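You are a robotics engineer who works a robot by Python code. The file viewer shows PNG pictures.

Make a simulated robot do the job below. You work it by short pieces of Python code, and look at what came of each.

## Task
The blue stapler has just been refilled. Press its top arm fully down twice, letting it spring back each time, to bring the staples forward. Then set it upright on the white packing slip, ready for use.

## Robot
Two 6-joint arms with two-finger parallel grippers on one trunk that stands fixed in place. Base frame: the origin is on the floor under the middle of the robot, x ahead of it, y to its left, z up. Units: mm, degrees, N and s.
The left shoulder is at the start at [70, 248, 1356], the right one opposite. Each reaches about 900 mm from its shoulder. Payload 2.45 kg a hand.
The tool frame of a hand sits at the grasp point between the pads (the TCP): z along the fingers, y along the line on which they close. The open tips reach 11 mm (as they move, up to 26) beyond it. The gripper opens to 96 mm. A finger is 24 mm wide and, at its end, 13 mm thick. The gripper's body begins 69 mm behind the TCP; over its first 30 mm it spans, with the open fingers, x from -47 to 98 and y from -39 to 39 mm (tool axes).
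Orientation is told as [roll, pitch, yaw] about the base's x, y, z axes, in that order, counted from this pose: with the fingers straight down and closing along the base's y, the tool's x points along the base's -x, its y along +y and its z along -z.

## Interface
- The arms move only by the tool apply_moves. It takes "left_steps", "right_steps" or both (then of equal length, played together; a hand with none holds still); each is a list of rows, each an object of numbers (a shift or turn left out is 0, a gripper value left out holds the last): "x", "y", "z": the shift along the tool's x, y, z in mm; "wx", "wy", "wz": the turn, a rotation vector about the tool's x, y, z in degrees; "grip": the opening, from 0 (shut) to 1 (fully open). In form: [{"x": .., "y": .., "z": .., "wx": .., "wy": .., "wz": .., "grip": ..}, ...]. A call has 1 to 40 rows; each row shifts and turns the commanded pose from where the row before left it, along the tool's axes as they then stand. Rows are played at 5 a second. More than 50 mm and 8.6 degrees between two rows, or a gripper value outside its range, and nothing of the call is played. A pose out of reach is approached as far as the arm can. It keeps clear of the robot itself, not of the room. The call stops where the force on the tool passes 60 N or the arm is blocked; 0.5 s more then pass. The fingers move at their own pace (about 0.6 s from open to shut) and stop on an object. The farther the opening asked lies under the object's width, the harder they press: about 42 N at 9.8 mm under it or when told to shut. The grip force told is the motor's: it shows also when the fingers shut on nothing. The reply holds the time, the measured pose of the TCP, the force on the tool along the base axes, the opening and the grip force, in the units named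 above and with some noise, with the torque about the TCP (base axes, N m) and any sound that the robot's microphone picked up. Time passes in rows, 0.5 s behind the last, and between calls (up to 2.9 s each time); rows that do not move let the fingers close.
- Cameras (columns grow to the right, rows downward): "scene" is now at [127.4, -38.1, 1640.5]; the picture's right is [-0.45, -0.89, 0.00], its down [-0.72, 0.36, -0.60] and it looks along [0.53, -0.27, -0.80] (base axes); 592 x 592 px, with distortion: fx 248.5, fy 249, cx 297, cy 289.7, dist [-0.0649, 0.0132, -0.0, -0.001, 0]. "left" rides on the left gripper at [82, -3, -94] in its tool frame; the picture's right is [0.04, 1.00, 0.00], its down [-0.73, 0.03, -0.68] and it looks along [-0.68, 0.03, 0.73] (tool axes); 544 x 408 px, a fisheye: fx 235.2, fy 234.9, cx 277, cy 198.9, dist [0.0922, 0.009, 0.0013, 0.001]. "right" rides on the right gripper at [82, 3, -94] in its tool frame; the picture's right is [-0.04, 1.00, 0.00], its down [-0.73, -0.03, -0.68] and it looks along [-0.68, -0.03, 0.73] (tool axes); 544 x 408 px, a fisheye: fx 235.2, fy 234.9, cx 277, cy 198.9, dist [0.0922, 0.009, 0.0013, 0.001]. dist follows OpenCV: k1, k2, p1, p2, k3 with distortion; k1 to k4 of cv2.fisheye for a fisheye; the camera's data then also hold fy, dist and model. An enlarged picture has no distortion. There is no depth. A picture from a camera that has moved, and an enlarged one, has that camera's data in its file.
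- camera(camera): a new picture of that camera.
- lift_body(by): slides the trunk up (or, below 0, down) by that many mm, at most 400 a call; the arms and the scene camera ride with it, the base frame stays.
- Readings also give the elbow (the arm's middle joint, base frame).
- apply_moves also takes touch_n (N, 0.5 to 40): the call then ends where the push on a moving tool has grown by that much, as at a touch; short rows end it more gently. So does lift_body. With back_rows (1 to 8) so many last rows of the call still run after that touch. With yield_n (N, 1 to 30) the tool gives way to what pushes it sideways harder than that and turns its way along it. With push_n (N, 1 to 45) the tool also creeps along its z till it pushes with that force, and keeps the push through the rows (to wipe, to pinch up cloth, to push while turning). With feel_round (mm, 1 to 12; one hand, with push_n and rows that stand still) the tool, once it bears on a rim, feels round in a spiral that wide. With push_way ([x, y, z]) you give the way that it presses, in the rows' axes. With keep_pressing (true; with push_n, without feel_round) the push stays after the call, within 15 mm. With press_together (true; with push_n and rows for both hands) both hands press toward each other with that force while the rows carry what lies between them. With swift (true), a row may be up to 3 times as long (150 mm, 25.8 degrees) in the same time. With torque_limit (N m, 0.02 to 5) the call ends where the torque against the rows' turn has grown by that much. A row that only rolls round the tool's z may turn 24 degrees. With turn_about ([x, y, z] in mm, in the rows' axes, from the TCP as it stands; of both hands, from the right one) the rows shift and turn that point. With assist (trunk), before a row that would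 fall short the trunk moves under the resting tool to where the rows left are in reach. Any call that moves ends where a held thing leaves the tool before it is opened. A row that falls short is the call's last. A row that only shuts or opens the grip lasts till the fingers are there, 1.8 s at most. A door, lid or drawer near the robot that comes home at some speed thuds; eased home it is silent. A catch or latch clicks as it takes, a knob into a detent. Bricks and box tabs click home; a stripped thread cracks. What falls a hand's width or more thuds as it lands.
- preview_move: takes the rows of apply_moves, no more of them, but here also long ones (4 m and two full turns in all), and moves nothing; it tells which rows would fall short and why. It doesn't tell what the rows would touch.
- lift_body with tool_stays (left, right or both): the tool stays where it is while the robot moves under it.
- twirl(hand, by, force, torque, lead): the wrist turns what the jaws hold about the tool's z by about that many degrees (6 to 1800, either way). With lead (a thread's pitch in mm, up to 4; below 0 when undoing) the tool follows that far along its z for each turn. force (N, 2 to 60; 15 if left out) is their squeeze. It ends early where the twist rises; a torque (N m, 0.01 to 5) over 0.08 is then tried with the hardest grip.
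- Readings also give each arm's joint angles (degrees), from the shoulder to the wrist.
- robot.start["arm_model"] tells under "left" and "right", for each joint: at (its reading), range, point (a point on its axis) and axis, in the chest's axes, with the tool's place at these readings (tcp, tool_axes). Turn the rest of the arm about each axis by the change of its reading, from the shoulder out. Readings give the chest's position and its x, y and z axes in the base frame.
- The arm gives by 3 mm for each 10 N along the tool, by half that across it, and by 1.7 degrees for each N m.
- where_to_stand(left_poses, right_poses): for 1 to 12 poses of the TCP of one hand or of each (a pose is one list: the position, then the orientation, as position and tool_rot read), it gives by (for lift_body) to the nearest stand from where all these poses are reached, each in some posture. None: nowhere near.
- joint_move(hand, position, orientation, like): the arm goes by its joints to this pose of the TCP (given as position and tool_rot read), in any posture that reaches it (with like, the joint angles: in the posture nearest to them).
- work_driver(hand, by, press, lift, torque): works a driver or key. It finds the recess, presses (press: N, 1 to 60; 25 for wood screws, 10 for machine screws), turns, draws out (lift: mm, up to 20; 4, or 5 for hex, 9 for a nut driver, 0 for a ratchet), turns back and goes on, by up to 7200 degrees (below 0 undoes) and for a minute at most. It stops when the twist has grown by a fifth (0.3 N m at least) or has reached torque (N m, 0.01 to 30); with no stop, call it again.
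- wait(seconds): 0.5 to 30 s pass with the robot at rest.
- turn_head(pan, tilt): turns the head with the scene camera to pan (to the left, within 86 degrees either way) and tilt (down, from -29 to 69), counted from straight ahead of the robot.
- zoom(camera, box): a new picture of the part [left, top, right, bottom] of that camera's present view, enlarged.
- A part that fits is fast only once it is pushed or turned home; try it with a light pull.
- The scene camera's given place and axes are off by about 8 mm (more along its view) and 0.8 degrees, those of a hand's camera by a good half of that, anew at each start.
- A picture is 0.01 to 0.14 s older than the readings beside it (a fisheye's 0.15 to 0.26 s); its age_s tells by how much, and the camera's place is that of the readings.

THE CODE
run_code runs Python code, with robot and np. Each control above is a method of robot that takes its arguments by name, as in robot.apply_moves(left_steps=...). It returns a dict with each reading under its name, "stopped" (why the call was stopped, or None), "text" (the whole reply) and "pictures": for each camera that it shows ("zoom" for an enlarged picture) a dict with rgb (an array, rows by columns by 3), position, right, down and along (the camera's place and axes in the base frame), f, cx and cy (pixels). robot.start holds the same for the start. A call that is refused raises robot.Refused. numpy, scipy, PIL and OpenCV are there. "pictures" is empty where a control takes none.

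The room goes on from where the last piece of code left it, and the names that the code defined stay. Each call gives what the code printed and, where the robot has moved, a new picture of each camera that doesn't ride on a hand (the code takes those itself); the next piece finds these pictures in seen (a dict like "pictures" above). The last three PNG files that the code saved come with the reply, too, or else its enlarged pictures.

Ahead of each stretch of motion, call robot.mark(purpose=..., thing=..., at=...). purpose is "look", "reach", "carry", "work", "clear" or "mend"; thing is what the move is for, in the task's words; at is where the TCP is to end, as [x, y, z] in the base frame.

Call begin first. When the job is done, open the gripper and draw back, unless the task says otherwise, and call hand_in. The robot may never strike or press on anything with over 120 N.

Request:
begin()

```text
The code runs in /workdir/runs/start0.
clock: 0.0
left_position: [563.6, 248.0, 996.5]
left_tool_rot: [0.1, 0.1, 0.0]
left_ft_force: [0.8, 0.5, 0.3]
left_moment: [0.01, 0.02, -0.02]
left_opening: 95.9
left_finger_force: 0.0
left_joint angles: [115.1, 0.1, 0.0, 95.0, 0.0, -20.0, -0.1]
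left_elbow: [422.1, 251.3, 1485.9]
right_position: [310.5, -426.0, 1005.7]
right_tool_rot: [0.0, 0.1, 0.0]
right_ft_force: [0.0, 0.6, -0.1]
right_moment: [0.02, -0.03, 0.03]
right_opening: 96.0
right_finger_force: 0.0
right_joint angles: [142.8, 80.0, 0.0, 134.5, 67.3, 58.1, -125.5]
right_elbow: [131.7, -618.4, 1389.6]
trunk travel left (down, up): [-840.0, 0.0]
chest position: [5.4, -1.5, 1355.4]
chest axes: [[1.0, 0.0, -0.0033], [0.0, 1.0, 0.0014], [0.0033, -0.0014, 1.0]]
head pan, tilt: [-26.5, 53.1]
at 0 s; pictures: scene
```

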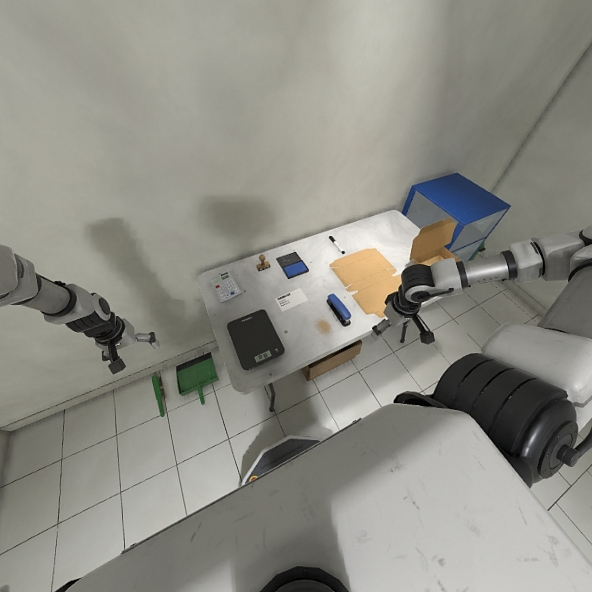

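```python
from PIL import Image
def save(p,name):
    Image.fromarray(p['rgb']).save(name)
def info(p):
    print({k:(np.round(v,4).tolist() if k!='model' else v) for k,v in p.items() if k!='rgb'}, p['rgb'].shape)
r=robot.zoom(camera='scene',box=[260,250,380,370]); z1=r['pictures']['zoom']; info(z1); save(z1,'z1.png')
r=robot.zoom(camera='scene',box=[314,285,364,335]); z2=r['pictures']['zoom']; info(z2); save(z2,'z2.png')
r=robot.camera(camera='right'); h1=r['pictures']['right']; info(h1); save(h1,'h1.png')
print(robot.start['arm_model'])
print(r['text'])
info(robot.start['pictures']['scene'])
```

```text
{'position': [127.4, -38.1, 1640.5], 'right': [-0.4463, -0.8949, 0.0002], 'down': [-0.7179, 0.3579, -0.597], 'along': [0.5342, -0.2666, -0.8022], 'f': 1209.8, 'cx': 181.5, 'cy': 195.3, 'age_s': 0.043} (592, 592, 3)
{'position': [127.4, -38.1, 1640.5], 'right': [-0.4463, -0.8949, 0.0002], 'down': [-0.7179, 0.3579, -0.597], 'along': [0.5342, -0.2666, -0.8022], 'f': 2912.7, 'cx': -199.2, 'cy': 56.3, 'age_s': 0.043} (592, 592, 3)
{'position': [228.9, -423.8, 1097.6], 'right': [0.0403, 0.9992, 0.0016], 'down': [0.7332, -0.0306, 0.6793], 'along': [0.6787, -0.0262, -0.7339], 'f': 235.2, 'cx': 277.0, 'cy': 198.9, 'fy': 234.9, 'dist': [0.0922, 0.009, 0.0013, 0.001], 'model': 'fisheye', 'age_s': 0.187} (408, 544, 3)
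{'left': {'at': [115.1, 0.08, 0.0, 94.98, -0.02, -19.99, -0.06], 'range': [[-66.0, 170.0], [-23.0, 147.0], [0.0, 0.0], [2.0, 144.0], [-164.0, 164.0], [-115.0, 115.0], [-172.0, 172.0]], 'point': [[65.5, 177.9, 0.2], [65.5, 250.2, 0.1], [167.4, 250.4, 48.3], [418.5, 250.9, 132.6], [482.2, 250.8, 50.0], [555.6, 250.5, -148.5], [555.9, 250.4, -203.5]], 'axis': [[0.0, -1.0, 0.0014], [-0.4272, 0.0013, 0.9042], [0.0, 0.0, 0.0], [-0.0013, 1.0, -0.002], [-0.3471, 0.0015, 0.9378], [0.001, -1.0, 0.0019], [-0.0056, 0.0019, 1.0]], 'slides': [False, False, False, False, False, False, False], 'tcp': [556.8, 250.1, -355.1], 'tool_axes': [[-1.0, 0.0, -0.0056], [0.0, 1.0, -0.0019], [0.0056, -0.0019, -1.0]]}, 'right': {'at': [142.79, 80.04, 0.0, 134.5, 67.3, 58.1, -125.55], 'range': [[-66.0, 170.0], [-23.0, 147.0], [0.0, 0.0], [2.0, 144.0], [-164.0, 164.0], [-115.0, 115.0], [-172.0, 172.0]], 'point': [[65.5, -174.0, 0.7], [65.5, -246.3, 0.8], [77.2, -357.3, 16.5], [129.4, -616.4, 34.6], [198.5, -569.5, -27.9], [303.5, -423.6, -139.5], [303.8, -423.7, -194.5]], 'axis': [[0.0, -1.0, 0.0014], [0.7984, -0.0009, -0.6021], [0.0, 0.0, 0.0], [0.5931, 0.174, 0.7861], [0.4965, 0.6896, -0.5272], [-0.8136, 0.5814, -0.0058], [0.0056, -0.0021, -1.0]], 'slides': [False, False, False, False, False, False, False], 'tcp': [304.7, -424.0, -346.1], 'tool_axes': [[-1.0, 0.0001, -0.0056], [0.0001, 1.0, -0.0021], [0.0056, -0.0021, -1.0]]}}
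taken
{'position': [127.4, -38.1, 1640.5], 'right': [-0.4463, -0.8949, 0.0002], 'down': [-0.7179, 0.3579, -0.597], 'along': [0.5342, -0.2666, -0.8022], 'f': 248.5, 'cx': 297.0, 'cy': 289.7, 'fy': 249.0, 'dist': [-0.0649, 0.0132, -0.0, -0.001, 0.0], 'model': 'radial', 'age_s': 0.043} (592, 592, 3)
at 0 s; pictures: z1.png, z2.png, h1.png
```

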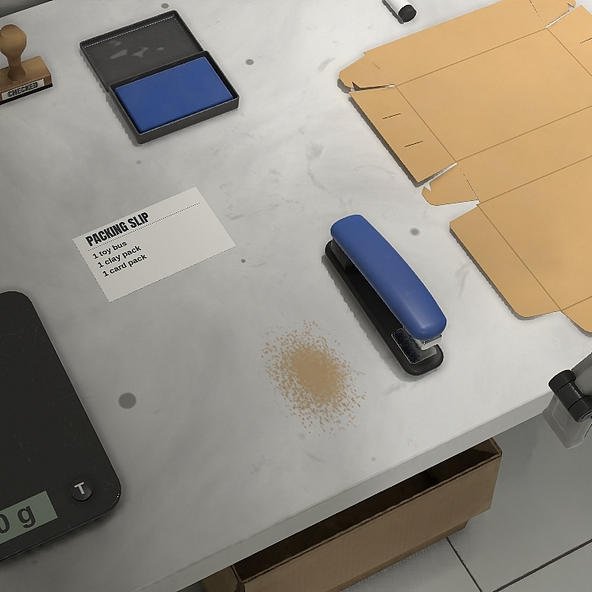

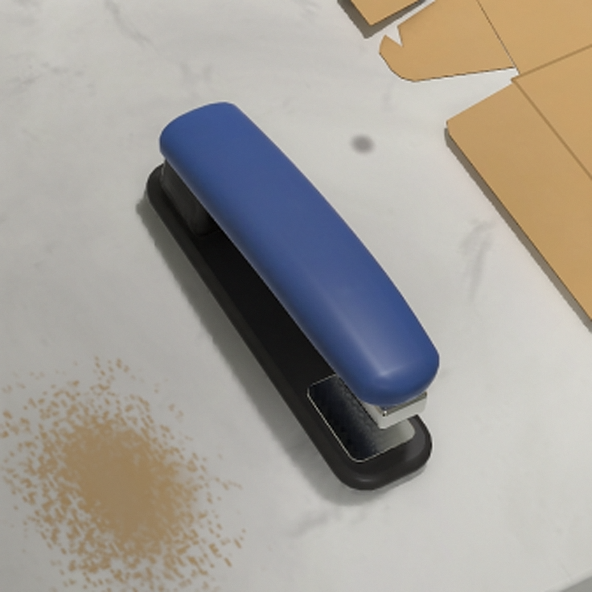

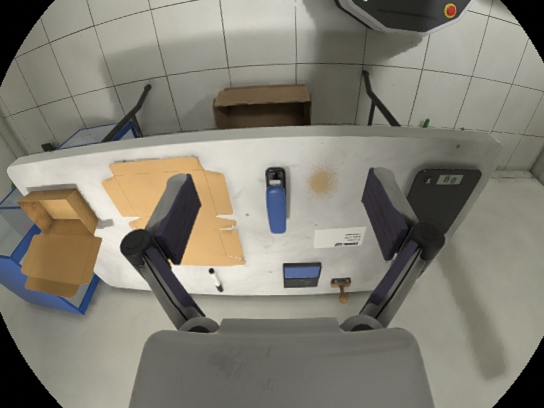

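```python
r=robot.zoom(camera='right',box=[236,160,316,240]); z3=r['pictures']['zoom']; info(z3); save(z3,'z3.png')
r=robot.zoom(camera='right',box=[250,150,390,290]); z4=r['pictures']['zoom']; info(z4); save(z4,'z4.png')
r=robot.camera(camera='left'); hl=r['pictures']['left']; info(hl); save(hl,'hl.png')
```

```text
{'position': [228.9, -423.8, 1097.6], 'right': [0.0403, 0.9992, 0.0016], 'down': [0.7332, -0.0306, 0.6793], 'along': [0.6787, -0.0262, -0.7339], 'f': 1574.5, 'cx': 278.5, 'cy': 264.0, 'age_s': 0.187} (544, 544, 3)
{'position': [228.9, -423.8, 1097.6], 'right': [0.0403, 0.9992, 0.0016], 'down': [0.7332, -0.0306, 0.6793], 'along': [0.6787, -0.0262, -0.7339], 'f': 837.2, 'cx': 100.6, 'cy': 186.4, 'age_s': 0.187} (544, 544, 3)
{'position': [480.9, 243.4, 1090.1], 'right': [-0.0405, 0.9992, 0.0015], 'down': [0.7349, 0.0288, 0.6775], 'along': [0.677, 0.0286, -0.7354], 'f': 235.2, 'cx': 277.0, 'cy': 198.9, 'fy': 234.9, 'dist': [0.0922, 0.009, 0.0013, 0.001], 'model': 'fisheye', 'age_s': 0.219} (408, 544, 3)
at 0 s; pictures: z3.png, z4.png, hl.png
```

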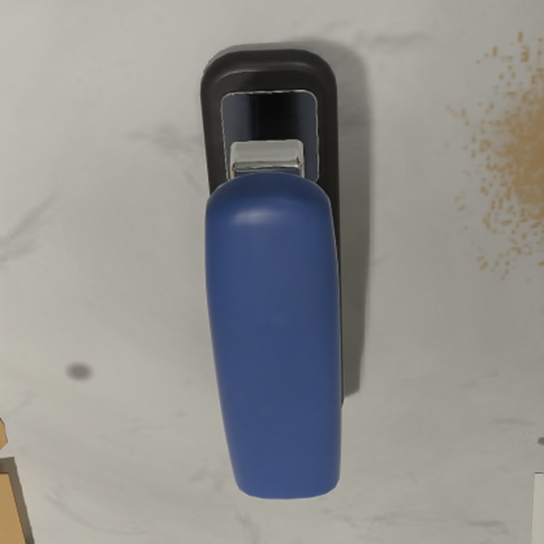

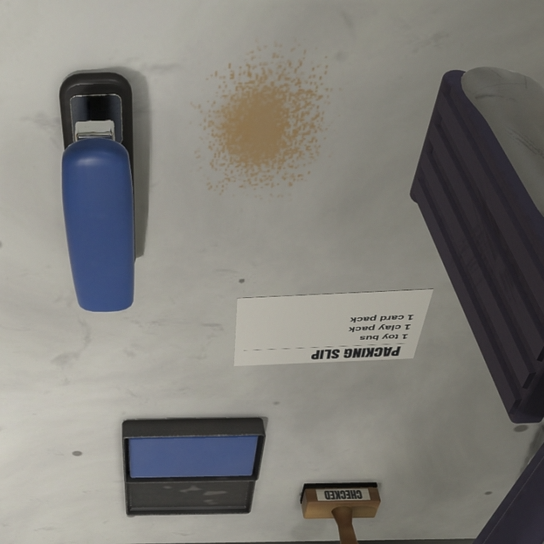

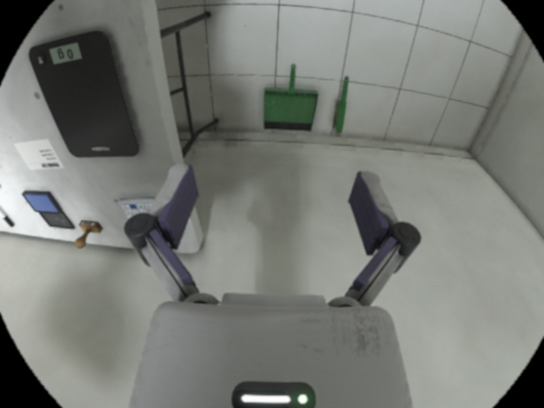

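```python
def ray(p,u,v):
    d=np.array(p['along'])+np.array(p['right'])*(u-p['cx'])/p['f']+np.array(p['down'])*(v-p['cy'])/p['f']
    return np.array(p['position'],float),d/np.linalg.norm(d)
def tri(*obs):
    A=np.zeros((3,3));b=np.zeros(3);R=[]
    for p,u,v in obs:
        o,d=ray(p,u,v);M=np.eye(3)-np.outer(d,d);A+=M;b+=M@o;R.append((o,M))
    x=np.linalg.solve(A,b)
    return np.round(x,1),[round(float(np.linalg.norm(M@(x-o))),1) for o,M in R]
def onz(p,u,v,z):
    o,d=ray(p,u,v);return np.round(o+d*(z-o[2])/d[2],1)
def proj(p,X):
    d=np.array(X)-np.array(p['position']);w=d@np.array(p['along'])
    return (round(p['cx']+p['f']*(d@np.array(p['right']))/w,1),round(p['cy']+p['f']*(d@np.array(p['down']))/w,1))
for a,b in [((72,238),(413,358)),((195,186),(234,366)),((236,246),(237,298)),((109,302),(434,289)),((243,261),(241.5,281)),((249.5,62),(77,453.5))]:
    print(tri((z1,*a),(z4,*b)))
print('spot',tri((z2,362,144),(z3,79,372)))
print('anvil corners', tri((z2,357,461),(z3,315,92)),tri((z2,413,437),(z3,223,95)))
print('mag corners', tri((z2,383,429),(z3,302,141)),tri((z2,424,411),(z3,233,143)))
print('nose top', tri((z2,385,368),(z3,255,217)))
print('rear top', tri((z2,163,130),(z3,335,490)),tri((z2,232,103),(z3,243,492)))
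```

```text
(array([ 721.1, -225.1,  751. ]), [0.2, 0.2])
(array([ 723.1, -349.4,  752.4]), [0.3, 0.3])
(array([ 647.7, -352.2,  752.6]), [1.0, 1.0])
(array([ 646. , -227.4,  751.1]), [0.9, 0.9])
(array([ 631.2, -350.4,  752.4]), [1.2, 1.2])
(array([ 835.4, -466.8,  753.7]), [0.4, 0.4])
spot (array([ 587.6, -500.2,  756.4]), [0.5, 0.5])
anvil corners (array([ 474.2, -422.9,  764.8]), [1.5, 1.5]) (array([ 474.8, -446.5,  763.1]), [2.2, 2.2])
mag corners (array([ 470.7, -426.4,  789.6]), [1.5, 1.5]) (array([ 471.1, -443.3,  788.6]), [1.9, 1.9])
nose top (array([ 488.3, -438.1,  796.2]), [2.8, 2.8])
rear top (array([ 605.6, -421.1,  792.2]), [0.2, 0.2]) (array([ 604.4, -449.1,  792.9]), [0.3, 0.3])
at 0 s; pictures: none, as the robot has not moved
```

```python
for nm,uv,z in [('base front',(268,50),755),('base L front',(201,100),758),('base R front',(337,100),758),('base R rear',(343,395),758),('top L',(206,240),796),('top R',(335,240),796),('top L',(215,360),796),('top R',(341,360),796),('top rear L',(237,485),792),('top rear R',(338,485),792),('top nose',(268,172),793)]:
    print(nm,onz(z3,*uv,z))
print('scene')
for nm,uv,z in [('base near-left',(338,478),753),('base rear-left',(147,195),753),('base front',(395,481),753)]:
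    print(nm,onz(z2,*uv,z))
def ony(p,u,v,y):
    o,d=ray(p,u,v);return np.round(o+d*(y-o[1])/d[1],1)
for uv in [(162,152),(200,205),(260,275),(320,350),(352,392)]: print('left lower edge',ony(z2,*uv,-418))
for uv in [(236,106),(290,160),(350,230),(400,295),(437,355)]: print('right silhouette',ony(z2,*uv,-447))
print('scale',[onz(z1,*uv,765) for uv in [(30,293),(122,495)]])
print('ink',[onz(z1,*uv,755) for uv in [(139,144),(239,109)]])
print('stamp',onz(z1,52,88,752))
print('card',[onz(z1,*uv,752) for uv in [(424,195),(449,225),(518,317)]])
print(robot.where_to_stand(right_poses=[[490,-435,815,0,0,0],[535,-435,778,0,0,0],[684,-288,778,0,0,0],[684,-288,778,0,0,90],[684,-288,778,0,0,-90]]))
```

```text
base front [ 468.9 -435.7  755. ]
base L front [ 482.2 -454.3  758. ]
base R front [ 483.8 -417.8  758. ]
base R rear [ 600.6 -417.7  758. ]
top L [ 498.6 -452.9  796. ]
top R [ 500.  -419.7  796. ]
top L [ 543.2 -453.6  796. ]
top R [ 544.7 -418.7  796. ]
top rear L [ 602.4 -451.   792. ]
top rear R [ 603.7 -420.3  792. ]
top nose [ 479.2 -436.   793. ]
scene
base near-left [ 474.9 -417.5  753. ]
base rear-left [ 605.  -418.4  753. ]
base front [ 465.2 -434.3  753. ]
left lower edge [ 600.2 -418.   787.1]
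left lower edge [ 574.3 -418.   787.8]
left lower edge [ 536.4 -418.   795.5]
left lower edge [ 499.7 -418.   800.5]
left lower edge [ 480.6 -418.   802.2]
right silhouette [ 599.6 -447.   797.9]
right silhouette [ 566.2 -447.   807.4]
right silhouette [ 529.6 -447.   813. ]
right silhouette [ 499.6 -447.   814.6]
right silhouette [ 476.4 -447.   810.5]
scale [array([ 675.2, -167.4,  765. ]), array([ 476. , -161.5,  765. ])]
ink [array([ 788.8, -323.4,  755. ]), array([ 785.1, -428.2,  755. ])]
stamp [ 893.  -278.3  752. ]
card [array([ 620.3, -532.3,  752. ]), array([ 582. , -533.8,  752. ]), array([ 475.6, -532.2,  752. ])]
{'stopped': None, 'text': 'by: -300.0', 'by': -300.0, 'pictures': {}}
at 0 s; pictures: scene
```

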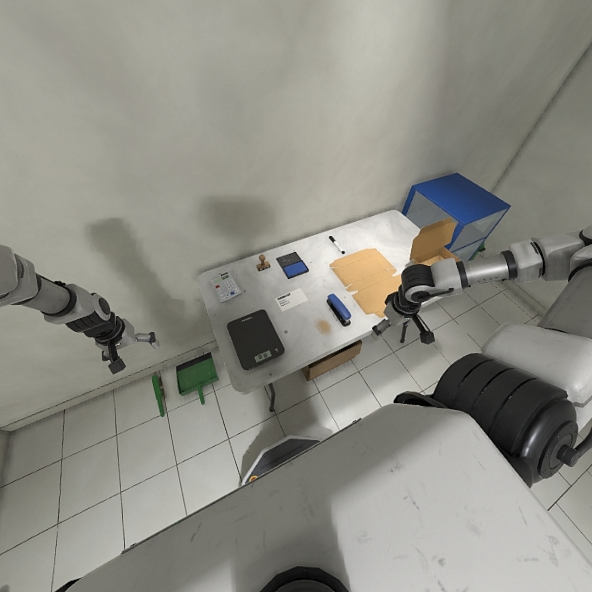

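```python
for P in [[490,-435,815,0,0,0],[535,-435,778,0,0,0],[684,-288,778,0,0,0],[684,-288,778,0,0,90],[684,-288,778,0,0,-90]]:
    print(P,robot.where_to_stand(right_poses=[P])['text'])
r=robot.zoom(camera='scene',box=[180,240,360,420]); z5=r['pictures']['zoom']; save(z5,'z5.png')
print(robot.preview_move(right_steps=[{'x':-180,'y':-9,'z':160},{'z':40},{'x':-45,'z':30},{'x':-150,'y':147,'wz':-90}])['text'])
print(robot.preview_move(right_steps=[{'x':-180,'y':-9,'z':160},{'z':40},{'x':-45,'z':30},{'x':-150,'y':147,'wz':90}])['text'])
print(list(robot.start.keys()))
```

```text
[490, -435, 815, 0, 0, 0] by: -100.0
[535, -435, 778, 0, 0, 0] by: -200.0
[684, -288, 778, 0, 0, 0] by: -300.0
[684, -288, 778, 0, 0, 90] by: -300.0
[684, -288, 778, 0, 0, -90] by: -300.0
right hand would fall short: row 1, 2, 3, 4 (row 1: joint 6 at its end (1 is at the shoulder); short by 20.0 mm and 0.0 degrees; the last pose is in reach with the trunk moved by -200.0 mm; with assist the robot looks for a place from which the rows are in reach)
right hand would fall short: row 1, 2, 3, 4 (row 1: joint 6 at its end (1 is at the shoulder); short by 20.0 mm and 0.0 degrees; the last pose is in reach with the trunk moved by -200.0 mm; with assist the robot looks for a place from which the rows are in reach)
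['stopped', 'text', 'clock', 'left_position', 'left_tool_rot', 'left_ft_force', 'left_moment', 'left_opening', 'left_finger_force', 'left_joint angles', 'left_elbow', 'right_position', 'right_tool_rot', 'right_ft_force', 'right_moment', 'right_opening', 'right_finger_force', 'right_joint angles', 'right_elbow', 'trunk travel left (down, up)', 'chest position', 'chest axes', 'head pan, tilt', 'pictures', 'arm_model']
at 0 s; pictures: scene, z5.png
```

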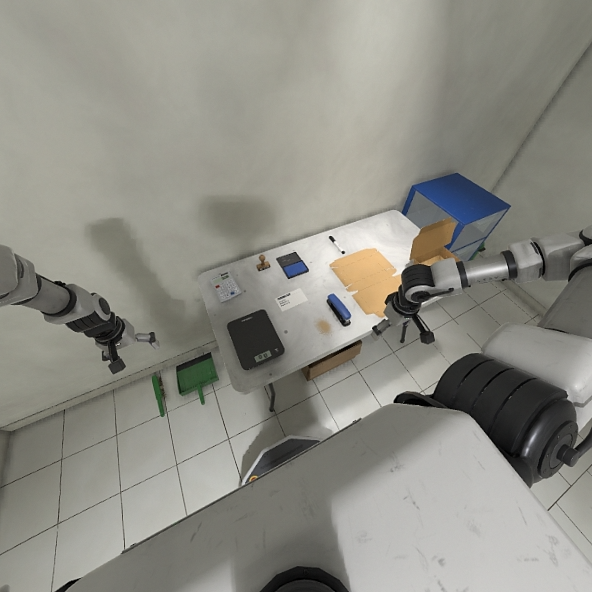

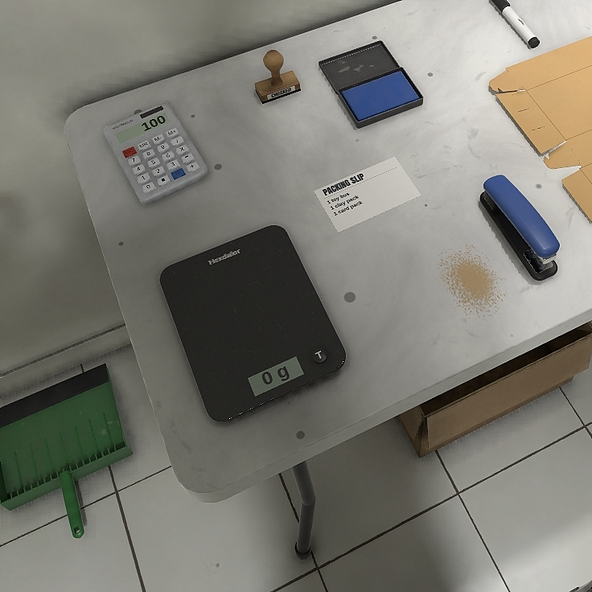

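```python
print([onz(z5,*uv,752) for uv in [(66,125),(175,470),(215,490),(590,310),(300,38)]])
from scipy.spatial.transform import Rotation as Rot
from scipy.optimize import least_squares
M=robot.start['arm_model']['right']
def fk(q):
    T=np.eye(4)
    pts=[]
    for i in range(7):
        a=np.array(M['axis'][i]);p=np.array(M['point'][i])
        pts.append((T@np.r_[p,1])[:3])
        if np.linalg.norm(a)<.1: continue
        R=Rot.from_rotvec(a/np.linalg.norm(a)*np.radians(q[i]-M['at'][i])).as_matrix()
        E=np.eye(4);E[:3,:3]=R;E[:3,3]=p-R@p;T=T@E
    return (T@np.r_[M['tcp'],1])[:3],T[:3,:3]@np.array(M['tool_axes']).T,pts
R0=np.diag([-1.,1,-1])
def RT(rpy): return Rot.from_euler('xyz',rpy,degrees=True).as_matrix()@R0
def ik(P,rpy,dz,q0):
    c=np.array(robot.start['chest position'])+[0,0,dz];A=np.array(robot.start['chest axes']).T
    def f(q):
        p,R,_=fk(q);return np.r_[(c+A@p-P),300*Rot.from_matrix((A@R).T@RT(rpy)).as_rotvec(),q[2]]
    s=least_squares(f,q0);return np.round(s.x,1),round(s.cost,2),np.round(c+A@fk(s.x)[2][3])
for dz in (-200,-250,-300):
    print(dz);q=np.array(M['at'])
    for P,y in [([310,-426,1005],0),([310,-426,950],0),([310,-426,900],0),([400,-430,880],0),([492,-436,860],0),([492,-436,815],0),([540,-436,778],0),([540,-436,830],0)]:
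        q,c,e=ik(np.array(P),[0,0,y],dz,q);print(P,y,q,c,e)
    for y in (90,-90):
        for z in (820,778):
            print(y,ik(np.array([684,-288,z]),[0,0,y],dz,q))
```

```text
[array([984.2,  49. , 752. ]), array([449.2,  55.2, 752. ]), array([410.3,  23.4, 752. ]), array([ 405.5, -456.8,  752. ]), array([ 997.1, -321.9,  752. ])]
-200
[310, -426, 1005] 0 [ 192.9   90.     0.   138.4   99.9  100.4 -130.9] 151.98 [ 101. -624. 1163.]
[310, -426, 950] 0 [ 180.2   90.     0.   139.2   90.4   92.4 -130.8] 225.39 [ 102. -624. 1156.]
[310, -426, 900] 0 [ 168.6   90.    -0.   138.6   81.6   84.5 -130.9] 167.29 [ 101. -624. 1150.]
[400, -430, 880] 0 [ 192.3  127.1   -0.   123.8   64.6  120.3 -149. ] 0.0 [ 149. -548.  941.]
[492, -436, 860] 0 [ 206.   144.6    0.   105.1   41.3  127.9 -169. ] 0.0 [ 233. -466.  894.]
[492, -436, 815] 0 [ 201.8  146.1    0.   102.7   37.6  122.1 -171.7] 0.0 [ 215. -457.  877.]
[540, -436, 778] 0 [ 206.7  152.6   -0.    89.5   27.2  116.3 -180.3] 0.0 [ 249. -421.  872.]
[540, -436, 830] 0 [ 210.6  151.1   -0.    93.2   29.9  123.3 -178.2] 0.0 [ 265. -429.  888.]
90 (array([ 231.2,  175.9,    0. ,   59.6,    2.8,  110.8, -272.2]), np.float64(0.0), array([ 382., -275.,  945.]))
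90 (array([ 229.4,  176. ,    0. ,   55.4,    2.7,  104.8, -272.4]), np.float64(0.0), array([ 376., -274.,  935.]))
-90 (array([231.2, 175.9,   0. ,  59.6,   2.8, 110.9, -92.2]), np.float64(0.0), array([ 382., -275.,  945.]))
-90 (array([229.3, 176. ,   0. ,  55.4,   2.7, 104.8, -92.3]), np.float64(0.0), array([ 376., -274.,  935.]))
-250
[310, -426, 1005] 0 [ 203.7   90.     0.   136.3  107.7  106.9 -131.1] 29.1 [  99. -624. 1118.]
[310, -426, 950] 0 [ 191.8   90.     0.   138.5   99.1   99.7 -130.9] 163.52 [ 101. -624. 1112.]
[310, -426, 900] 0 [ 180.2   90.    -0.   139.2   90.4   92.4 -130.8] 225.39 [ 102. -624. 1106.]
[400, -430, 880] 0 [ 199.6  125.1    0.   125.    71.9  125.8 -144.7] 0.0 [ 172. -555.  912.]
[492, -436, 860] 0 [ 211.6  143.5    0.   106.7   45.1  134.3 -166.2] 0.0 [ 256. -472.  865.]
[492, -436, 815] 0 [ 206.5  144.4   -0.   105.3   41.7  128.5 -168.7] 0.0 [ 235. -467.  846.]
[540, -436, 778] 0 [ 210.4  151.1    0.    93.1   29.8  123.1 -178.2] 0.0 [ 264. -429.  837.]
[540, -436, 830] 0 [ 215.2  150.    -0.    95.5   32.1  129.9 -176.4] 0.0 [ 284. -436.  857.]
90 (array([ 234.3,  175.8,    0. ,   62.9,    2.8,  117.2, -272.2]), np.float64(0.0), array([ 393., -276.,  912.]))
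90 (array([ 231.6,  175.9,    0. ,   60.2,    2.8,  111.9, -272.2]), np.float64(0.0), array([ 384., -275.,  897.]))
-90 (array([234.3, 175.8,   0. ,  62.9,   2.8, 117.2, -92.2]), np.float64(0.0), array([ 393., -276.,  912.]))
-90 (array([231.6, 175.9,  -0. ,  60.3,   2.8, 111.9, -92.2]), np.float64(0.0), array([ 384., -275.,  897.]))
-300
[310, -426, 1005] 0 [ 224.3  107.3   -0.   132.9  115.1  131.  -120.5] 0.0 [ 171. -607.  997.]
[310, -426, 950] 0 [ 202.7   90.    -0.   136.6  107.   106.3 -131.1] 39.4 [  99. -624. 1068.]
[310, -426, 900] 0 [ 191.8   90.     0.   138.5   99.1   99.7 -130.9] 163.52 [ 101. -624. 1062.]
[400, -430, 880] 0 [ 208.4  125.4    0.   124.8   78.5  133.  -140.5] 0.0 [ 202. -554.  879.]
[492, -436, 860] 0 [ 218.2  143.2    0.   107.    48.2  140.9 -163.9] 0.0 [ 281. -473.  838.]
[492, -436, 815] 0 [ 212.3  143.4   -0.   106.8   45.5  135.  -165.9] 0.0 [ 258. -472.  817.]
[540, -436, 778] 0 [ 215.   150.1   -0.    95.4   32.1  129.6 -176.5] 0.0 [ 283. -435.  806.]
[540, -436, 830] 0 [ 220.6  149.5    0.    96.6   33.8  136.2 -175.2] 0.0 [ 305. -439.  830.]
90 (array([ 238.2,  175.7,   -0. ,   64.5,    2.7,  122.7, -272.2]), np.float64(0.0), array([ 406., -276.,  884.]))
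90 (array([ 234.9,  175.8,    0. ,   63.2,    2.8,  118.1, -272.2]), np.float64(0.0), array([ 395., -276.,  865.]))
-90 (array([238.2, 175.7,  -0. ,  64.5,   2.7, 122.7, -92.2]), np.float64(0.0), array([ 406., -276.,  884.]))
-90 (array([234.9, 175.8,   0. ,  63.2,   2.8, 118.1, -92.2]), np.float64(0.0), array([ 395., -276.,  865.]))
at 0 s; pictures: none, as the robot has not moved
```

```python
lo=np.array([r[0] for r in M['range']],float);hi=np.array([r[1] for r in M['range']],float);lo[2]=-1;hi[2]=1;hi[1]=90
def ik(P,rpy,dz,q0=None):
    c=np.array(robot.start['chest position'])+[0,0,dz];A=np.array(robot.start['chest axes']).T
    if q0 is None: q0=np.array([130,30,0,100,60,30,-90.])
    def f(q):
        p,R,_=fk(q);return np.r_[(c+A@p-P),300*Rot.from_matrix((A@R).T@RT(rpy)).as_rotvec(),q[2]]
    s=least_squares(f,np.clip(q0,lo+.01,hi-.01),bounds=(lo,hi));return np.round(s.x,1),round(float(s.cost),2),np.round(c+A@fk(s.x)[2][3])
for dz in (0,-100,-200,-250,-300):
    print(dz);q=np.array(M['at'])
    for P,y in [([310,-426,1005],0),([400,-430,1005],0),([492,-436,1005],0),([492,-436,900],0),([492,-436,860],0),([492,-436,815],0),([540,-436,778],0),([540,-436,830],0)]:
        q,c,e=ik(np.array(P),[0,0,y],dz);print(P,y,q,c,e)
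    if dz<-150:
      for y in (90,-90):
        qq=q
        for t in (.25,.5,.75,1):
            qq,c,e=ik(np.array([540,-436,830])*(1-t)+t*np.array([684,-288,820]),[0,0,y*t],dz,qq);print('  ',y,t,qq,c,e)
        print('  ',y,ik(np.array([684,-288,778]),[0,0,y],dz,qq))
```

```text
0
[310, -426, 1005] 0 [ 141.2   78.1   -0.   133.9   67.3   55.7 -124.7] 0.0 [ 144. -615. 1397.]
[400, -430, 1005] 0 [ 128.2   47.1    0.   119.6   87.2   27.  -127. ] 0.0 [ 291. -523. 1490.]
[492, -436, 1005] 0 [ 121.3   33.5   -0.   102.   130.8   22.2 -162.4] 0.0 [ 355. -455. 1492.]
[492, -436, 900] 0 [ 104.1   28.3   -0.    92.6  143.9   11.8 -172. ] 3.94 [ 399. -426. 1406.]
[492, -436, 860] 0 [  97.9   26.    -0.    89.   146.1    8.2 -172. ] 54.66 [ 410. -412. 1372.]
[492, -436, 815] 0 [ 89.6  24.    0.   79.5   0.9 -10.2 -24.9] 0.0 [ 414. -400. 1322.]
[540, -436, 778] 0 [ 80.1  19.7  -0.   59.9   9.3 -21.  -28.2] 0.0 [ 414. -374. 1264.]
[540, -436, 830] 0 [ 89.4  21.7  -0.   70.6   0.7 -18.8 -22.4] 0.0 [ 420. -387. 1321.]
-100
[310, -426, 1005] 0 [ 169.8   90.    -0.   138.7   82.5   85.3 -130.9] 177.82 [ 101. -624. 1250.]
[400, -430, 1005] 0 [ 149.    54.2    0.   124.6   99.9   44.9 -139.3] 0.0 [ 211. -552. 1428.]
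[492, -436, 1005] 0 [ 137.    36.5    0.   106.6  130.4   34.8 -162.8] 0.0 [ 300. -471. 1456.]
[492, -436, 900] 0 [ 120.5   33.2    0.   101.6  131.    21.6 -162.6] 0.0 [ 358. -454. 1388.]
[492, -436, 860] 0 [ 113.9   31.4    0.    98.3  134.8   17.3 -165.3] 0.0 [ 377. -444. 1357.]
[492, -436, 815] 0 [ 106.4   29.1   -0.    93.7  143.1   13.3 -172. ] 0.01 [ 395. -431. 1319.]
[540, -436, 778] 0 [  99.3   22.7   -0.    84.3  149.4   13.  -172. ] 330.79 [ 418. -393. 1281.]
[540, -436, 830] 0 [ 107.1   25.2   -0.    89.   147.    16.9 -172. ] 163.04 [ 405. -408. 1326.]
-200
[310, -426, 1005] 0 [ 170.    59.7   -0.   136.9  104.6   65.7 -134.3] 978.23 [ 134. -572. 1337.]
[400, -430, 1005] 0 [ 166.    53.6   -0.   124.2  113.4   58.4 -147.9] 0.0 [ 155. -550. 1364.]
[492, -436, 1005] 0 [ 150.4   36.3   -0.   106.3  136.1   47.9 -167.1] 0.0 [ 248. -470. 1404.]
[492, -436, 900] 0 [ 136.3   36.4   -0.   106.4  130.2   34.2 -162.6] 0.0 [ 302. -471. 1353.]
[492, -436, 860] 0 [ 130.1   35.4   -0.   105.1  129.5   29.  -161.8] 0.0 [ 325. -466. 1329.]
[492, -436, 815] 0 [ 122.9   33.9    0.   102.7  130.3   23.4 -162.1] 0.0 [ 350. -457. 1299.]
[540, -436, 778] 0 [ 114.1   27.2   -0.    92.3  145.3   21.3 -172. ] 76.37 [ 389. -419. 1264.]
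[540, -436, 830] 0 [ 121.6   28.9    0.    95.   144.    26.8 -172. ] 32.36 [ 368. -429. 1302.]
   90 0.25 [ 120.5   20.7    0.    99.4  130.3   18.1 -172. ] 1236.28 [ 390. -381. 1307.]
   90 0.5 [ 118.2   14.1   -0.   100.2  113.8   10.7 -172. ] 3191.69 [ 407. -340. 1301.]
   90 0.75 [ 115.9    9.1   -0.    98.3   95.9    5.  -172. ] 5193.51 [ 418. -307. 1290.]
   90 1 [105.    4.1   0.   59.6  -1.5 -45.4 -92.9] 0.0 [ 441. -275. 1223.]
   90 (array([ 99.5,   4. ,   0. ,  55.4,  -0.9, -44. , -93.3]), 0.0, array([ 446., -274., 1187.]))
   -90 0.25 [ 117.4   21.1   -0.    87.5  160.5   29.8 -159.3] 0.0 [ 396. -383. 1290.]
   -90 0.5 [ 115.    14.2   -0.    83.2  164.    30.7 -134.2] 114.46 [ 414. -340. 1282.]
   -90 0.75 [ 112.3    7.6    0.    78.   164.    32.1 -106.2] 641.26 [ 427. -298. 1268.]
   -90 1 [108.4   1.8  -0.   69.6 164.   35.8 -79. ] 1399.37 [ 437. -260. 1245.]
   -90 (array([103. ,   1.5,  -0. ,  65.9, 164. ,  34.2, -78.5]), 1338.15, array([ 444., -258., 1210.]))
-250
[310, -426, 1005] 0 [ 170.    48.2    0.   132.4  117.4   61.8 -142.7] 2144.64 [ 145. -528. 1347.]
[400, -430, 1005] 0 [ 170.    48.3   -0.   121.3  122.7   61.4 -153.7] 22.21 [ 145. -528. 1347.]
[492, -436, 1005] 0 [ 155.7   34.9    0.   104.3  140.1   54.3 -170. ] 0.0 [ 226. -463. 1374.]
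[492, -436, 900] 0 [ 143.4   36.8    0.   107.   132.5   40.7 -164.4] 0.0 [ 275. -473. 1329.]
[492, -436, 860] 0 [ 137.8   36.5   -0.   106.7  130.6   35.5 -162.9] 0.0 [ 297. -471. 1308.]
[492, -436, 815] 0 [ 130.9   35.6    0.   105.3  129.5   29.6 -161.9] 0.0 [ 322. -466. 1282.]
[540, -436, 778] 0 [ 121.3   28.8   -0.    94.9  144.1   26.6 -172. ] 33.38 [ 368. -429. 1250.]
[540, -436, 830] 0 [ 128.6   30.    -0.    96.8  143.4   32.5 -172. ] 18.1 [ 345. -436. 1285.]
   90 0.25 [ 127.4   21.7    0.   102.6  130.2   21.9 -172. ] 1477.84 [ 367. -387. 1293.]
   90 0.5 [ 124.8   14.8    0.   104.3  113.8   13.  -172. ] 3902.95 [ 387. -344. 1288.]
   90 0.75 [ 122.1    9.4    0.   102.7   95.9    6.2 -172. ] 6242.13 [ 401. -309. 1277.]
   90 1 [ 1.197e+02  5.600e+00  0.000e+00  9.850e+01  7.670e+01  1.000e-01
 -1.720e+02] 8201.42 [ 411. -284. 1264.]
   90 (array([106. ,   4.1,   0. ,  60.2,  -1.6, -45.8, -92.9]), 0.0, array([ 440., -275., 1179.]))
   -90 0.25 [ 124.1   21.8   -0.    89.9  158.3   34.2 -157.6] 0.0 [ 377. -387. 1275.]
   -90 0.5 [ 121.1   14.8    0.    85.   164.    35.2 -134.8] 65.38 [ 398. -344. 1267.]
   -90 0.75 [ 118.4    8.3    0.    80.6  164.    35.6 -107. ] 628.26 [ 413. -302. 1255.]
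   -90 1 [114.4   2.3   0.   72.7 164.   38.5 -79.8] 1525.57 [ 426. -263. 1232.]
   -90 (array([109.4,   1.9,  -0. ,  70.2, 164. ,  36.2, -79.1]), 1415.71, array([ 435., -260., 1201.]))
-300
[310, -426, 1005] 0 [ 170.    40.    -0.   125.2  130.1   63.8 -153.5] 3880.61 [ 151. -490. 1334.]
[400, -430, 1005] 0 [ 170.    40.3   -0.   115.2  133.7   64.1 -161.8] 311.57 [ 151. -491. 1332.]
[492, -436, 1005] 0 [ 160.4   33.1    0.   101.9  143.5   60.4 -172. ] 6.64 [ 206. -453. 1342.]
[492, -436, 900] 0 [ 149.8   36.3   -0.   106.4  135.8   47.2 -166.8] 0.0 [ 250. -470. 1302.]
[492, -436, 860] 0 [ 144.8   36.8   -0.   107.   133.1   42.  -164.8] 0.0 [ 270. -473. 1284.]
[492, -436, 815] 0 [ 138.5   36.6   -0.   106.7  130.8   36.1 -163.1] 0.0 [ 294. -472. 1261.]
[540, -436, 778] 0 [ 128.3   29.9   -0.    96.8  143.4   32.2 -172. ] 18.33 [ 346. -435. 1233.]
[540, -436, 830] 0 [ 135.3   30.5   -0.    98.   143.3   38.2 -172. ] 19.74 [ 321. -439. 1264.]
   90 0.25 [ 134.2   22.4    0.   105.2  130.5   26.  -172. ] 1879.68 [ 342. -391. 1276.]
   90 0.5 [ 131.2   15.3   -0.   107.8  114.1   15.3 -172. ] 4922.82 [ 364. -347. 1271.]
   90 0.75 [ 128.2    9.6   -0.   106.5   96.1    7.4 -172. ] 7681.39 [ 381. -310. 1260.]
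   90 1 [ 125.5    5.5   -0.   102.4   76.8    0.5 -172. ] 9811.68 [ 394. -284. 1247.]
   90 (array([ 1.206e+02,  5.600e+00,  0.000e+00,  9.920e+01,  7.670e+01,
        1.000e-01, -1.720e+02]), 8429.72, array([ 409., -284., 1219.]))
   -90 0.25 [ 130.2   22.1    0.    91.   157.4   39.3 -156.9] 0.0 [ 357. -389. 1257.]
   -90 0.5 [ 126.8   15.2   -0.    85.9  164.    40.2 -135.1] 44.56 [ 380. -346. 1248.]
   -90 0.75 [ 124.     8.8    0.    82.   164.    39.8 -107.8] 656.99 [ 396. -305. 1238.]
   -90 1 [119.9   2.7  -0.   74.5 164.   42.1 -80.8] 1708.76 [ 412. -265. 1216.]
   -90 (array([115.3,   2.3,   0. ,  73.1, 164. ,  39. , -80. ]), 1551.06, array([ 424., -263., 1188.]))
at 0 s; pictures: none, as the robot has not moved
```

```python
q0=np.array([120,30,0,90,-45,-35,10.])
qa,c,e=ik(np.array([490,-436,1065]),[0,0,0],0,q0);print(qa,c,e)
q=qa
for P,y in [([490,-436,895],0),([492,-436,840],0),([492,-436,810],0),([540,-436,850],0),([540,-436,778],0),([540,-436,820],0)]:
    q,c,e=ik(np.array(P),[0,0,y],-170,q);print(P,y,q,c,e)
for y in (90,-90):
    qq=q
    for t in (.25,.5,.75,1):
        qq,c,e=ik(np.array([540,-436,820])*(1-t)+t*np.array([684,-288,820]),[0,0,y*t],-170,qq);print('  ',y,t,qq,c,e)
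    print('  ',y,ik(np.array([684,-288,775]),[0,0,y],-170,qq))
qs=np.array(M['at']);c0=np.array(robot.start['chest position'])
for t in np.linspace(0,1,9):
    p,R,_=fk(qs*(1-t)+qa*t);print(np.round(p+c0),np.round(R[:,2],2),np.round(R[:,0],2))
```

```text
[131.1  35.9  -0.  105.7 -51.3 -29.6  18.8] 0.0 [ 321. -468. 1533.]
[490, -436, 895] 0 [131.1  35.9  -0.  105.7 -51.3 -29.6  18.8] 0.0 [ 321. -468. 1363.]
[492, -436, 840] 0 [122.1  33.7   0.  102.3 -49.6 -22.8  17.8] 0.0 [ 352. -456. 1326.]
[492, -436, 810] 0 [117.2  32.3   0.  100.1 -47.5 -19.4  16.4] 0.0 [ 367. -449. 1303.]
[540, -436, 850] 0 [119.5  28.6   0.   92.6 -31.  -27.2   2.7] 0.0 [ 373. -428. 1321.]
[540, -436, 778] 0 [108.6  26.3   0.   86.7 -22.6 -21.5  -4. ] 0.0 [ 400. -414. 1264.]
[540, -436, 820] 0 [115.   27.7  -0.   90.5 -28.2 -24.6   0.5] 0.0 [ 385. -423. 1298.]
   90 0.25 [112.2  20.4  -0.   84.9 -16.8 -27.1 -26.4] 0.0 [ 409. -379. 1290.]
   90 0.5 [109.2  14.   -0.   77.7  -8.8 -31.3 -50.7] 0.0 [ 425. -339. 1277.]
   90 0.75 [105.7   8.6  -0.   68.6  -3.8 -37.  -72.7] 0.0 [ 437. -304. 1256.]
   90 1 [101.1   4.   -0.   56.8  -1.1 -44.3 -93.2] 0.0 [ 445. -274. 1227.]
   90 (array([ 94.7,   3.9,  -0. ,  51. ,  -0.4, -43.7, -93.5]), 0.0, array([ 447., -273., 1185.]))
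   -90 0.25 [112.2  20.4   0.   84.9 -16.8 -27.1  18.6] 0.0 [ 409. -378. 1290.]
   -90 0.5 [109.2  14.   -0.   77.7  -8.8 -31.3  39.3] 0.0 [ 425. -339. 1277.]
   -90 0.75 [105.7   8.6   0.   68.6  -3.8 -37.   62.3] 0.0 [ 437. -304. 1257.]
   -90 1 [101.1   4.    0.   56.8  -1.1 -44.3  86.8] 0.0 [ 445. -274. 1228.]
   -90 (array([ 94.7,   3.9,   0. ,  51. ,  -0.4, -43.7,  86.5]), 0.0, array([ 447., -273., 1185.]))
[ 310. -426. 1009.] [ 0.01 -0.   -1.  ] [-1.    0.   -0.01]
[ 382. -447. 1020.] [ 0.26 -0.05 -0.96] [-0.96  0.12 -0.27]
[ 444. -450. 1041.] [ 0.47 -0.02 -0.88] [-0.87  0.18 -0.46]
[ 488. -436. 1062.] [ 0.58  0.08 -0.81] [-0.81  0.2  -0.56]
[ 512. -413. 1076.] [ 0.59  0.21 -0.78] [-0.81  0.18 -0.56]
[ 517. -393. 1079.] [ 0.49  0.32 -0.81] [-0.87  0.13 -0.48]
[ 508. -387. 1073.] [ 0.33  0.33 -0.88] [-0.94  0.05 -0.33]
[ 496. -402. 1065.] [ 0.15  0.22 -0.96] [-0.99 -0.   -0.16]
[ 491. -437. 1067.] [ 0. -0. -1.] [-1.  0. -0.]
at 0 s; pictures: none, as the robot has not moved
```

```python
robot.mark(purpose='reach',thing='blue stapler',at=[490,-436,895])
r=robot.joint_move(hand='right',position=[490,-436,1065],orientation=[0,0,0],like=[float(v) for v in qa])
print(r['text'])
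if r['stopped'] is None and abs(r['right_position'][2]-1065)<10:
    r=robot.lift_body(by=-170);print(r['text'])
last=r
r=robot.camera(camera='right'); h2=r['pictures']['right']; info(h2); save(h2,'h2.png')
r=robot.zoom(camera='right',box=[175,60,375,260]); z6=r['pictures']['zoom']; info(z6); save(z6,'z6.png')
```

```text
clock: 3.6
left_position: [563.2, 248.1, 996.5]
left_tool_rot: [0.1, 0.1, 0.0]
left_ft_force: [-1.1, -0.2, 0.2]
left_moment: [0.03, -0.02, 0.02]
left_opening: 95.9
left_finger_force: 0.0
left_joint angles: [114.9, 0.0, 0.0, 95.1, -0.1, -19.7, 0.1]
left_elbow: [426.0, 247.2, 1487.2]
right_position: [490.5, -436.8, 1064.4]
right_tool_rot: [0.2, -0.1, -0.1]
right_ft_force: [-0.1, -0.5, 0.5]
right_moment: [-0.03, -0.01, -0.03]
right_opening: 96.0
right_finger_force: 0.1
right_joint angles: [131.5, 36.3, 0.0, 106.6, -52.5, -29.3, 19.9]
right_elbow: [316.1, -467.4, 1537.5]
trunk travel left (down, up): [-840.0, 0.0]
chest position: [5.8, -0.1, 1357.7]
chest axes: [[1.0, 0.0, -0.0043], [0.0, 1.0, 0.0011], [0.0043, -0.0011, 1.0]]
head pan, tilt: [-26.5, 53.1]
clock: 6.5
left_position: [562.1, 248.7, 827.2]
left_tool_rot: [0.1, 0.1, 0.0]
left_ft_force: [-0.1, -0.4, -0.3]
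left_moment: [-0.01, 0.01, -0.03]
left_opening: 95.9
left_finger_force: 0.0
left_joint angles: [115.1, 0.0, 0.0, 95.1, -0.1, -19.9, 0.1]
left_elbow: [422.6, 247.2, 1317.3]
right_position: [489.8, -435.5, 895.2]
right_tool_rot: [0.2, -0.1, 0.0]
right_ft_force: [0.1, 0.4, 0.4]
right_moment: [0.01, -0.04, 0.0]
right_opening: 96.0
right_finger_force: 0.1
right_joint angles: [131.8, 36.3, 0.0, 106.6, -52.3, -29.6, 19.6]
right_elbow: [314.1, -470.8, 1364.4]
trunk travel left (down, up): [-670.0, 170.0]
chest position: [4.7, -1.3, 1185.2]
chest axes: [[1.0, 0.0, -0.0041], [0.0, 1.0, 0.001], [0.0041, -0.001, 1.0]]
head pan, tilt: [-26.5, 53.1]
{'position': [407.8, -433.4, 988.2], 'right': [0.0385, 0.9992, 0.0043], 'down': [0.7348, -0.0312, 0.6776], 'along': [0.6772, -0.023, -0.7355], 'f': 235.2, 'cx': 277.0, 'cy': 198.9, 'fy': 234.9, 'dist': [0.0922, 0.009, 0.0013, 0.001], 'model': 'fisheye', 'age_s': 0.183} (408, 544, 3)
{'position': [407.8, -433.4, 988.2], 'right': [0.0385, 0.9992, 0.0043], 'down': [0.7348, -0.0312, 0.6776], 'along': [0.6772, -0.023, -0.7355], 'f': 558.2, 'cx': 277.8, 'cy': 384.1, 'age_s': 0.183} (544, 544, 3)
at 6 s; pictures: scene, h2.png, z6.png
```

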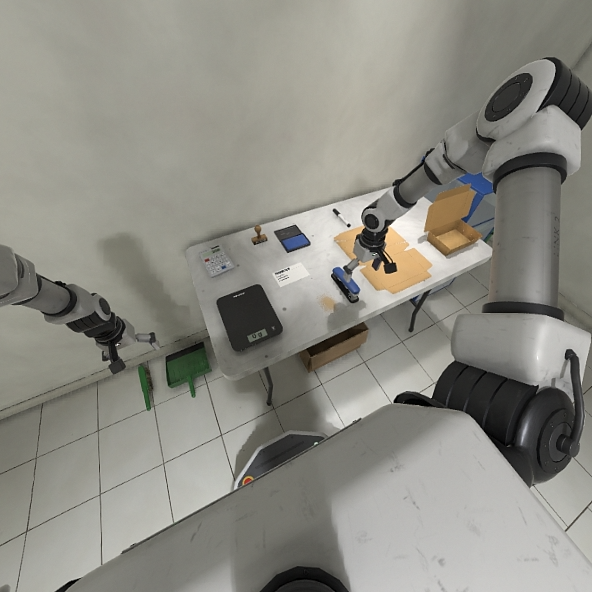

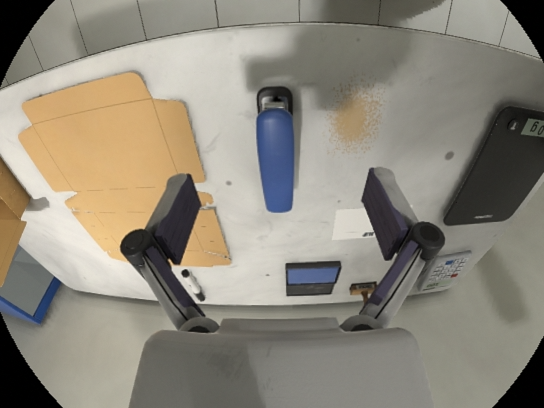

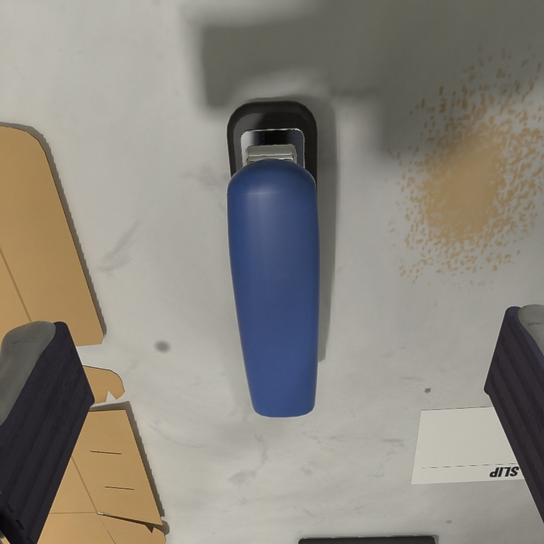

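```python
r=robot.zoom(camera='right',box=[240,75,310,145]); z7=r['pictures']['zoom']; info(z7); save(z7,'z7.png')
r=robot.zoom(camera='scene',box=[315,253,377,315]); z8=r['pictures']['zoom']; info(z8); save(z8,'z8.png')
print('spot',tri((z6,162,346.5),(z3,79,372)),tri((z6,162,346.5),(z3,79,372),(z2,362,144)))
print('spot2',tri((z6,427.5,390.5),(z4,241.5,281)),tri((z6,427.5,390.5),(z4,241.5,281),(z1,243,261)))
print('slip',tri((z6,420,410),(z4,237,298)),tri((z6,412,484),(z4,234,366)))
print('anvil',tri((z6,303,129),(z3,316,91)),tri((z6,241,131),(z3,222,94)))
print('mag',tri((z6,293,145),(z3,302,141)),tri((z6,248,147),(z3,233,143)))
print('base front',tri((z6,270,101),(z3,268,50)))
print('rear',tri((z6,283,417),(z3,289,498)))
for nm,uv,z in [('base front',(270,101),755),('base L front',(227,135),758),('base R front',(317,135),758),('top L',(227,200),803),('top R',(318,200),803),('top L',(233,300),798),('top R',(319,300),798),('top rear L',(252,408),790),('top rear R',(315,406),790),('top nose',(270,160),803)]:
    print(nm,onz(z6,*uv,z))
```

```text
{'position': [407.8, -433.4, 988.2], 'right': [0.0385, 0.9992, 0.0043], 'down': [0.7348, -0.0312, 0.6776], 'along': [0.6772, -0.023, -0.7355], 'f': 1616.3, 'cx': 287.1, 'cy': 919.3, 'age_s': 0.183} (544, 544, 3)
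{'position': [127.8, -37.2, 1471.3], 'right': [-0.4463, -0.8949, 0.0009], 'down': [-0.7184, 0.3577, -0.5967], 'along': [0.5336, -0.267, -0.8025], 'f': 2345.2, 'cx': -169.7, 'cy': 350.2, 'age_s': 0.04} (592, 592, 3)
spot (array([ 599.3, -503.5,  746.1]), [0.5, 0.5]) (array([ 588.3, -500.2,  757.3]), [2.0, 0.8, 1.4])
spot2 (array([ 646.8, -349. ,  739.6]), [0.8, 0.8]) (array([ 633.8, -351.6,  750.3]), [2.3, 1.2, 2.3])
slip (array([ 666.1, -350.4,  737.5]), [1.1, 1.1]) (array([ 739.6, -347.4,  740.4]), [0.8, 0.8])
anvil (array([ 485.9, -424.3,  750.6]), [0.9, 0.9]) (array([ 485.2, -449.7,  751.6]), [0.7, 0.7])
mag (array([ 483.2, -428.6,  775.7]), [1.2, 1.2]) (array([ 483.1, -445.9,  775.9]), [0.6, 0.6])
base front (array([ 476.7, -437.1,  743.9]), [1.0, 1.0])
rear (array([ 621.8, -436.9,  781.9]), [1.1, 1.1])
base front [ 473.5 -438.   755. ]
base L front [ 484.5 -455.6  758. ]
base R front [ 485.9 -419.8  758. ]
top L [ 491.1 -453.4  803. ]
top R [ 492.3 -422.   803. ]
top L [ 535.7 -455.8  798. ]
top R [ 537.1 -420.8  798. ]
top rear L [ 606.1 -453.2  790. ]
top rear R [ 606.  -421.6  790. ]
top nose [ 478.  -437.9  803. ]
at 6 s; pictures: z7.png, z8.png
```

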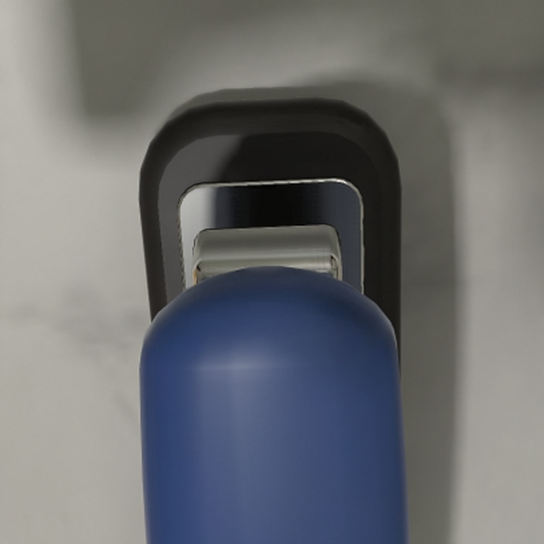

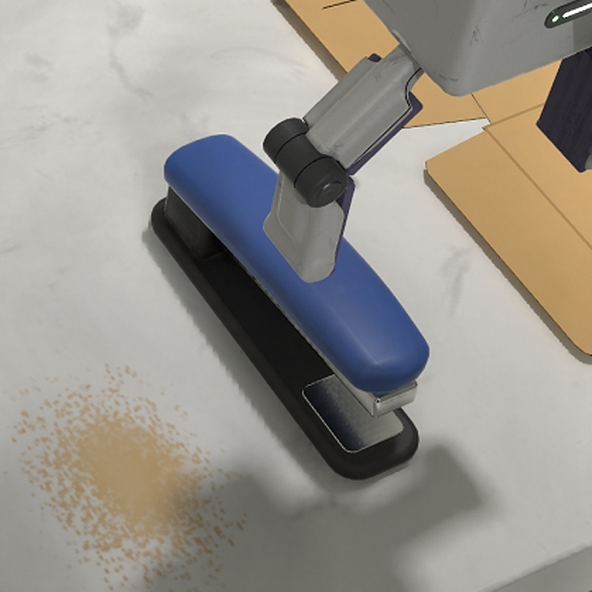

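```python
r=robot.zoom(camera='scene',box=[262,205,392,335]); z9=r['pictures']['zoom']; info(z9); save(z9,'z9.png')
import cv2
def blob(p,u,v,rad):
    g=cv2.GaussianBlur(p['rgb'].astype(float).mean(2),(0,0),.7)
    for _ in range(3):
        u0,v0=int(round(u)),int(round(v));w=g[v0-rad:v0+rad+1,u0-rad:u0+rad+1]
        bg=np.median(np.r_[w[0],w[-1],w[:,0],w[:,-1]]);d=np.clip(bg-w-0.3*(bg-w.min()),0,None)
        yy,xx=np.mgrid[-rad:rad+1,-rad:rad+1];u=u0+(d*xx).sum()/d.sum();v=v0+(d*yy).sum()/d.sum()
    return round(u,2),round(v,2)
S={'s1':[587.6,-500.2,755],'s2':[631.2,-350.4,752.4],'s3':[835.4,-466.8,753.7]}
for k,X in S.items(): print(k,proj(z9,X),proj(z1,X))
for X in [[721.1,-225.1,751],[723.1,-349.4,752.4],[647.7,-352.2,752.6],[646,-227.4,751.1]]: print(proj(z9,X))
print('tip',proj(z8,[489.8,-381,884]),proj(z8,[477.8,-387.5,884]),proj(z8,[477.8,-483.5,884]),proj(z8,[501.8,-483.5,884]))
```

```text
{'position': [127.8, -37.2, 1471.3], 'right': [-0.4463, -0.8949, 0.0009], 'down': [-0.7184, 0.3577, -0.5967], 'along': [0.5336, -0.267, -0.8025], 'f': 1114.3, 'cx': 157.9, 'cy': 386.1, 'age_s': 0.04} (592, 592, 3)
s1 (np.float64(404.0), np.float64(305.2)) (np.float64(414.6), np.float64(232.2))
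s2 (np.float64(223.8), np.float64(332.5)) (np.float64(243.4), np.float64(259.8))
s3 (np.float64(228.8), np.float64(142.2)) (np.float64(249.3), np.float64(62.4))
(np.float64(43.2), np.float64(311.0))
(np.float64(172.8), np.float64(260.3))
(np.float64(216.3), np.float64(318.0))
(np.float64(81.9), np.float64(373.1))
tip (np.float64(281.7), np.float64(249.1)) (np.float64(319.4), np.float64(268.1)) (np.float64(562.5), np.float64(167.2)) (np.float64(518.8), np.float64(119.0))
at 6 s; pictures: z9.png
```

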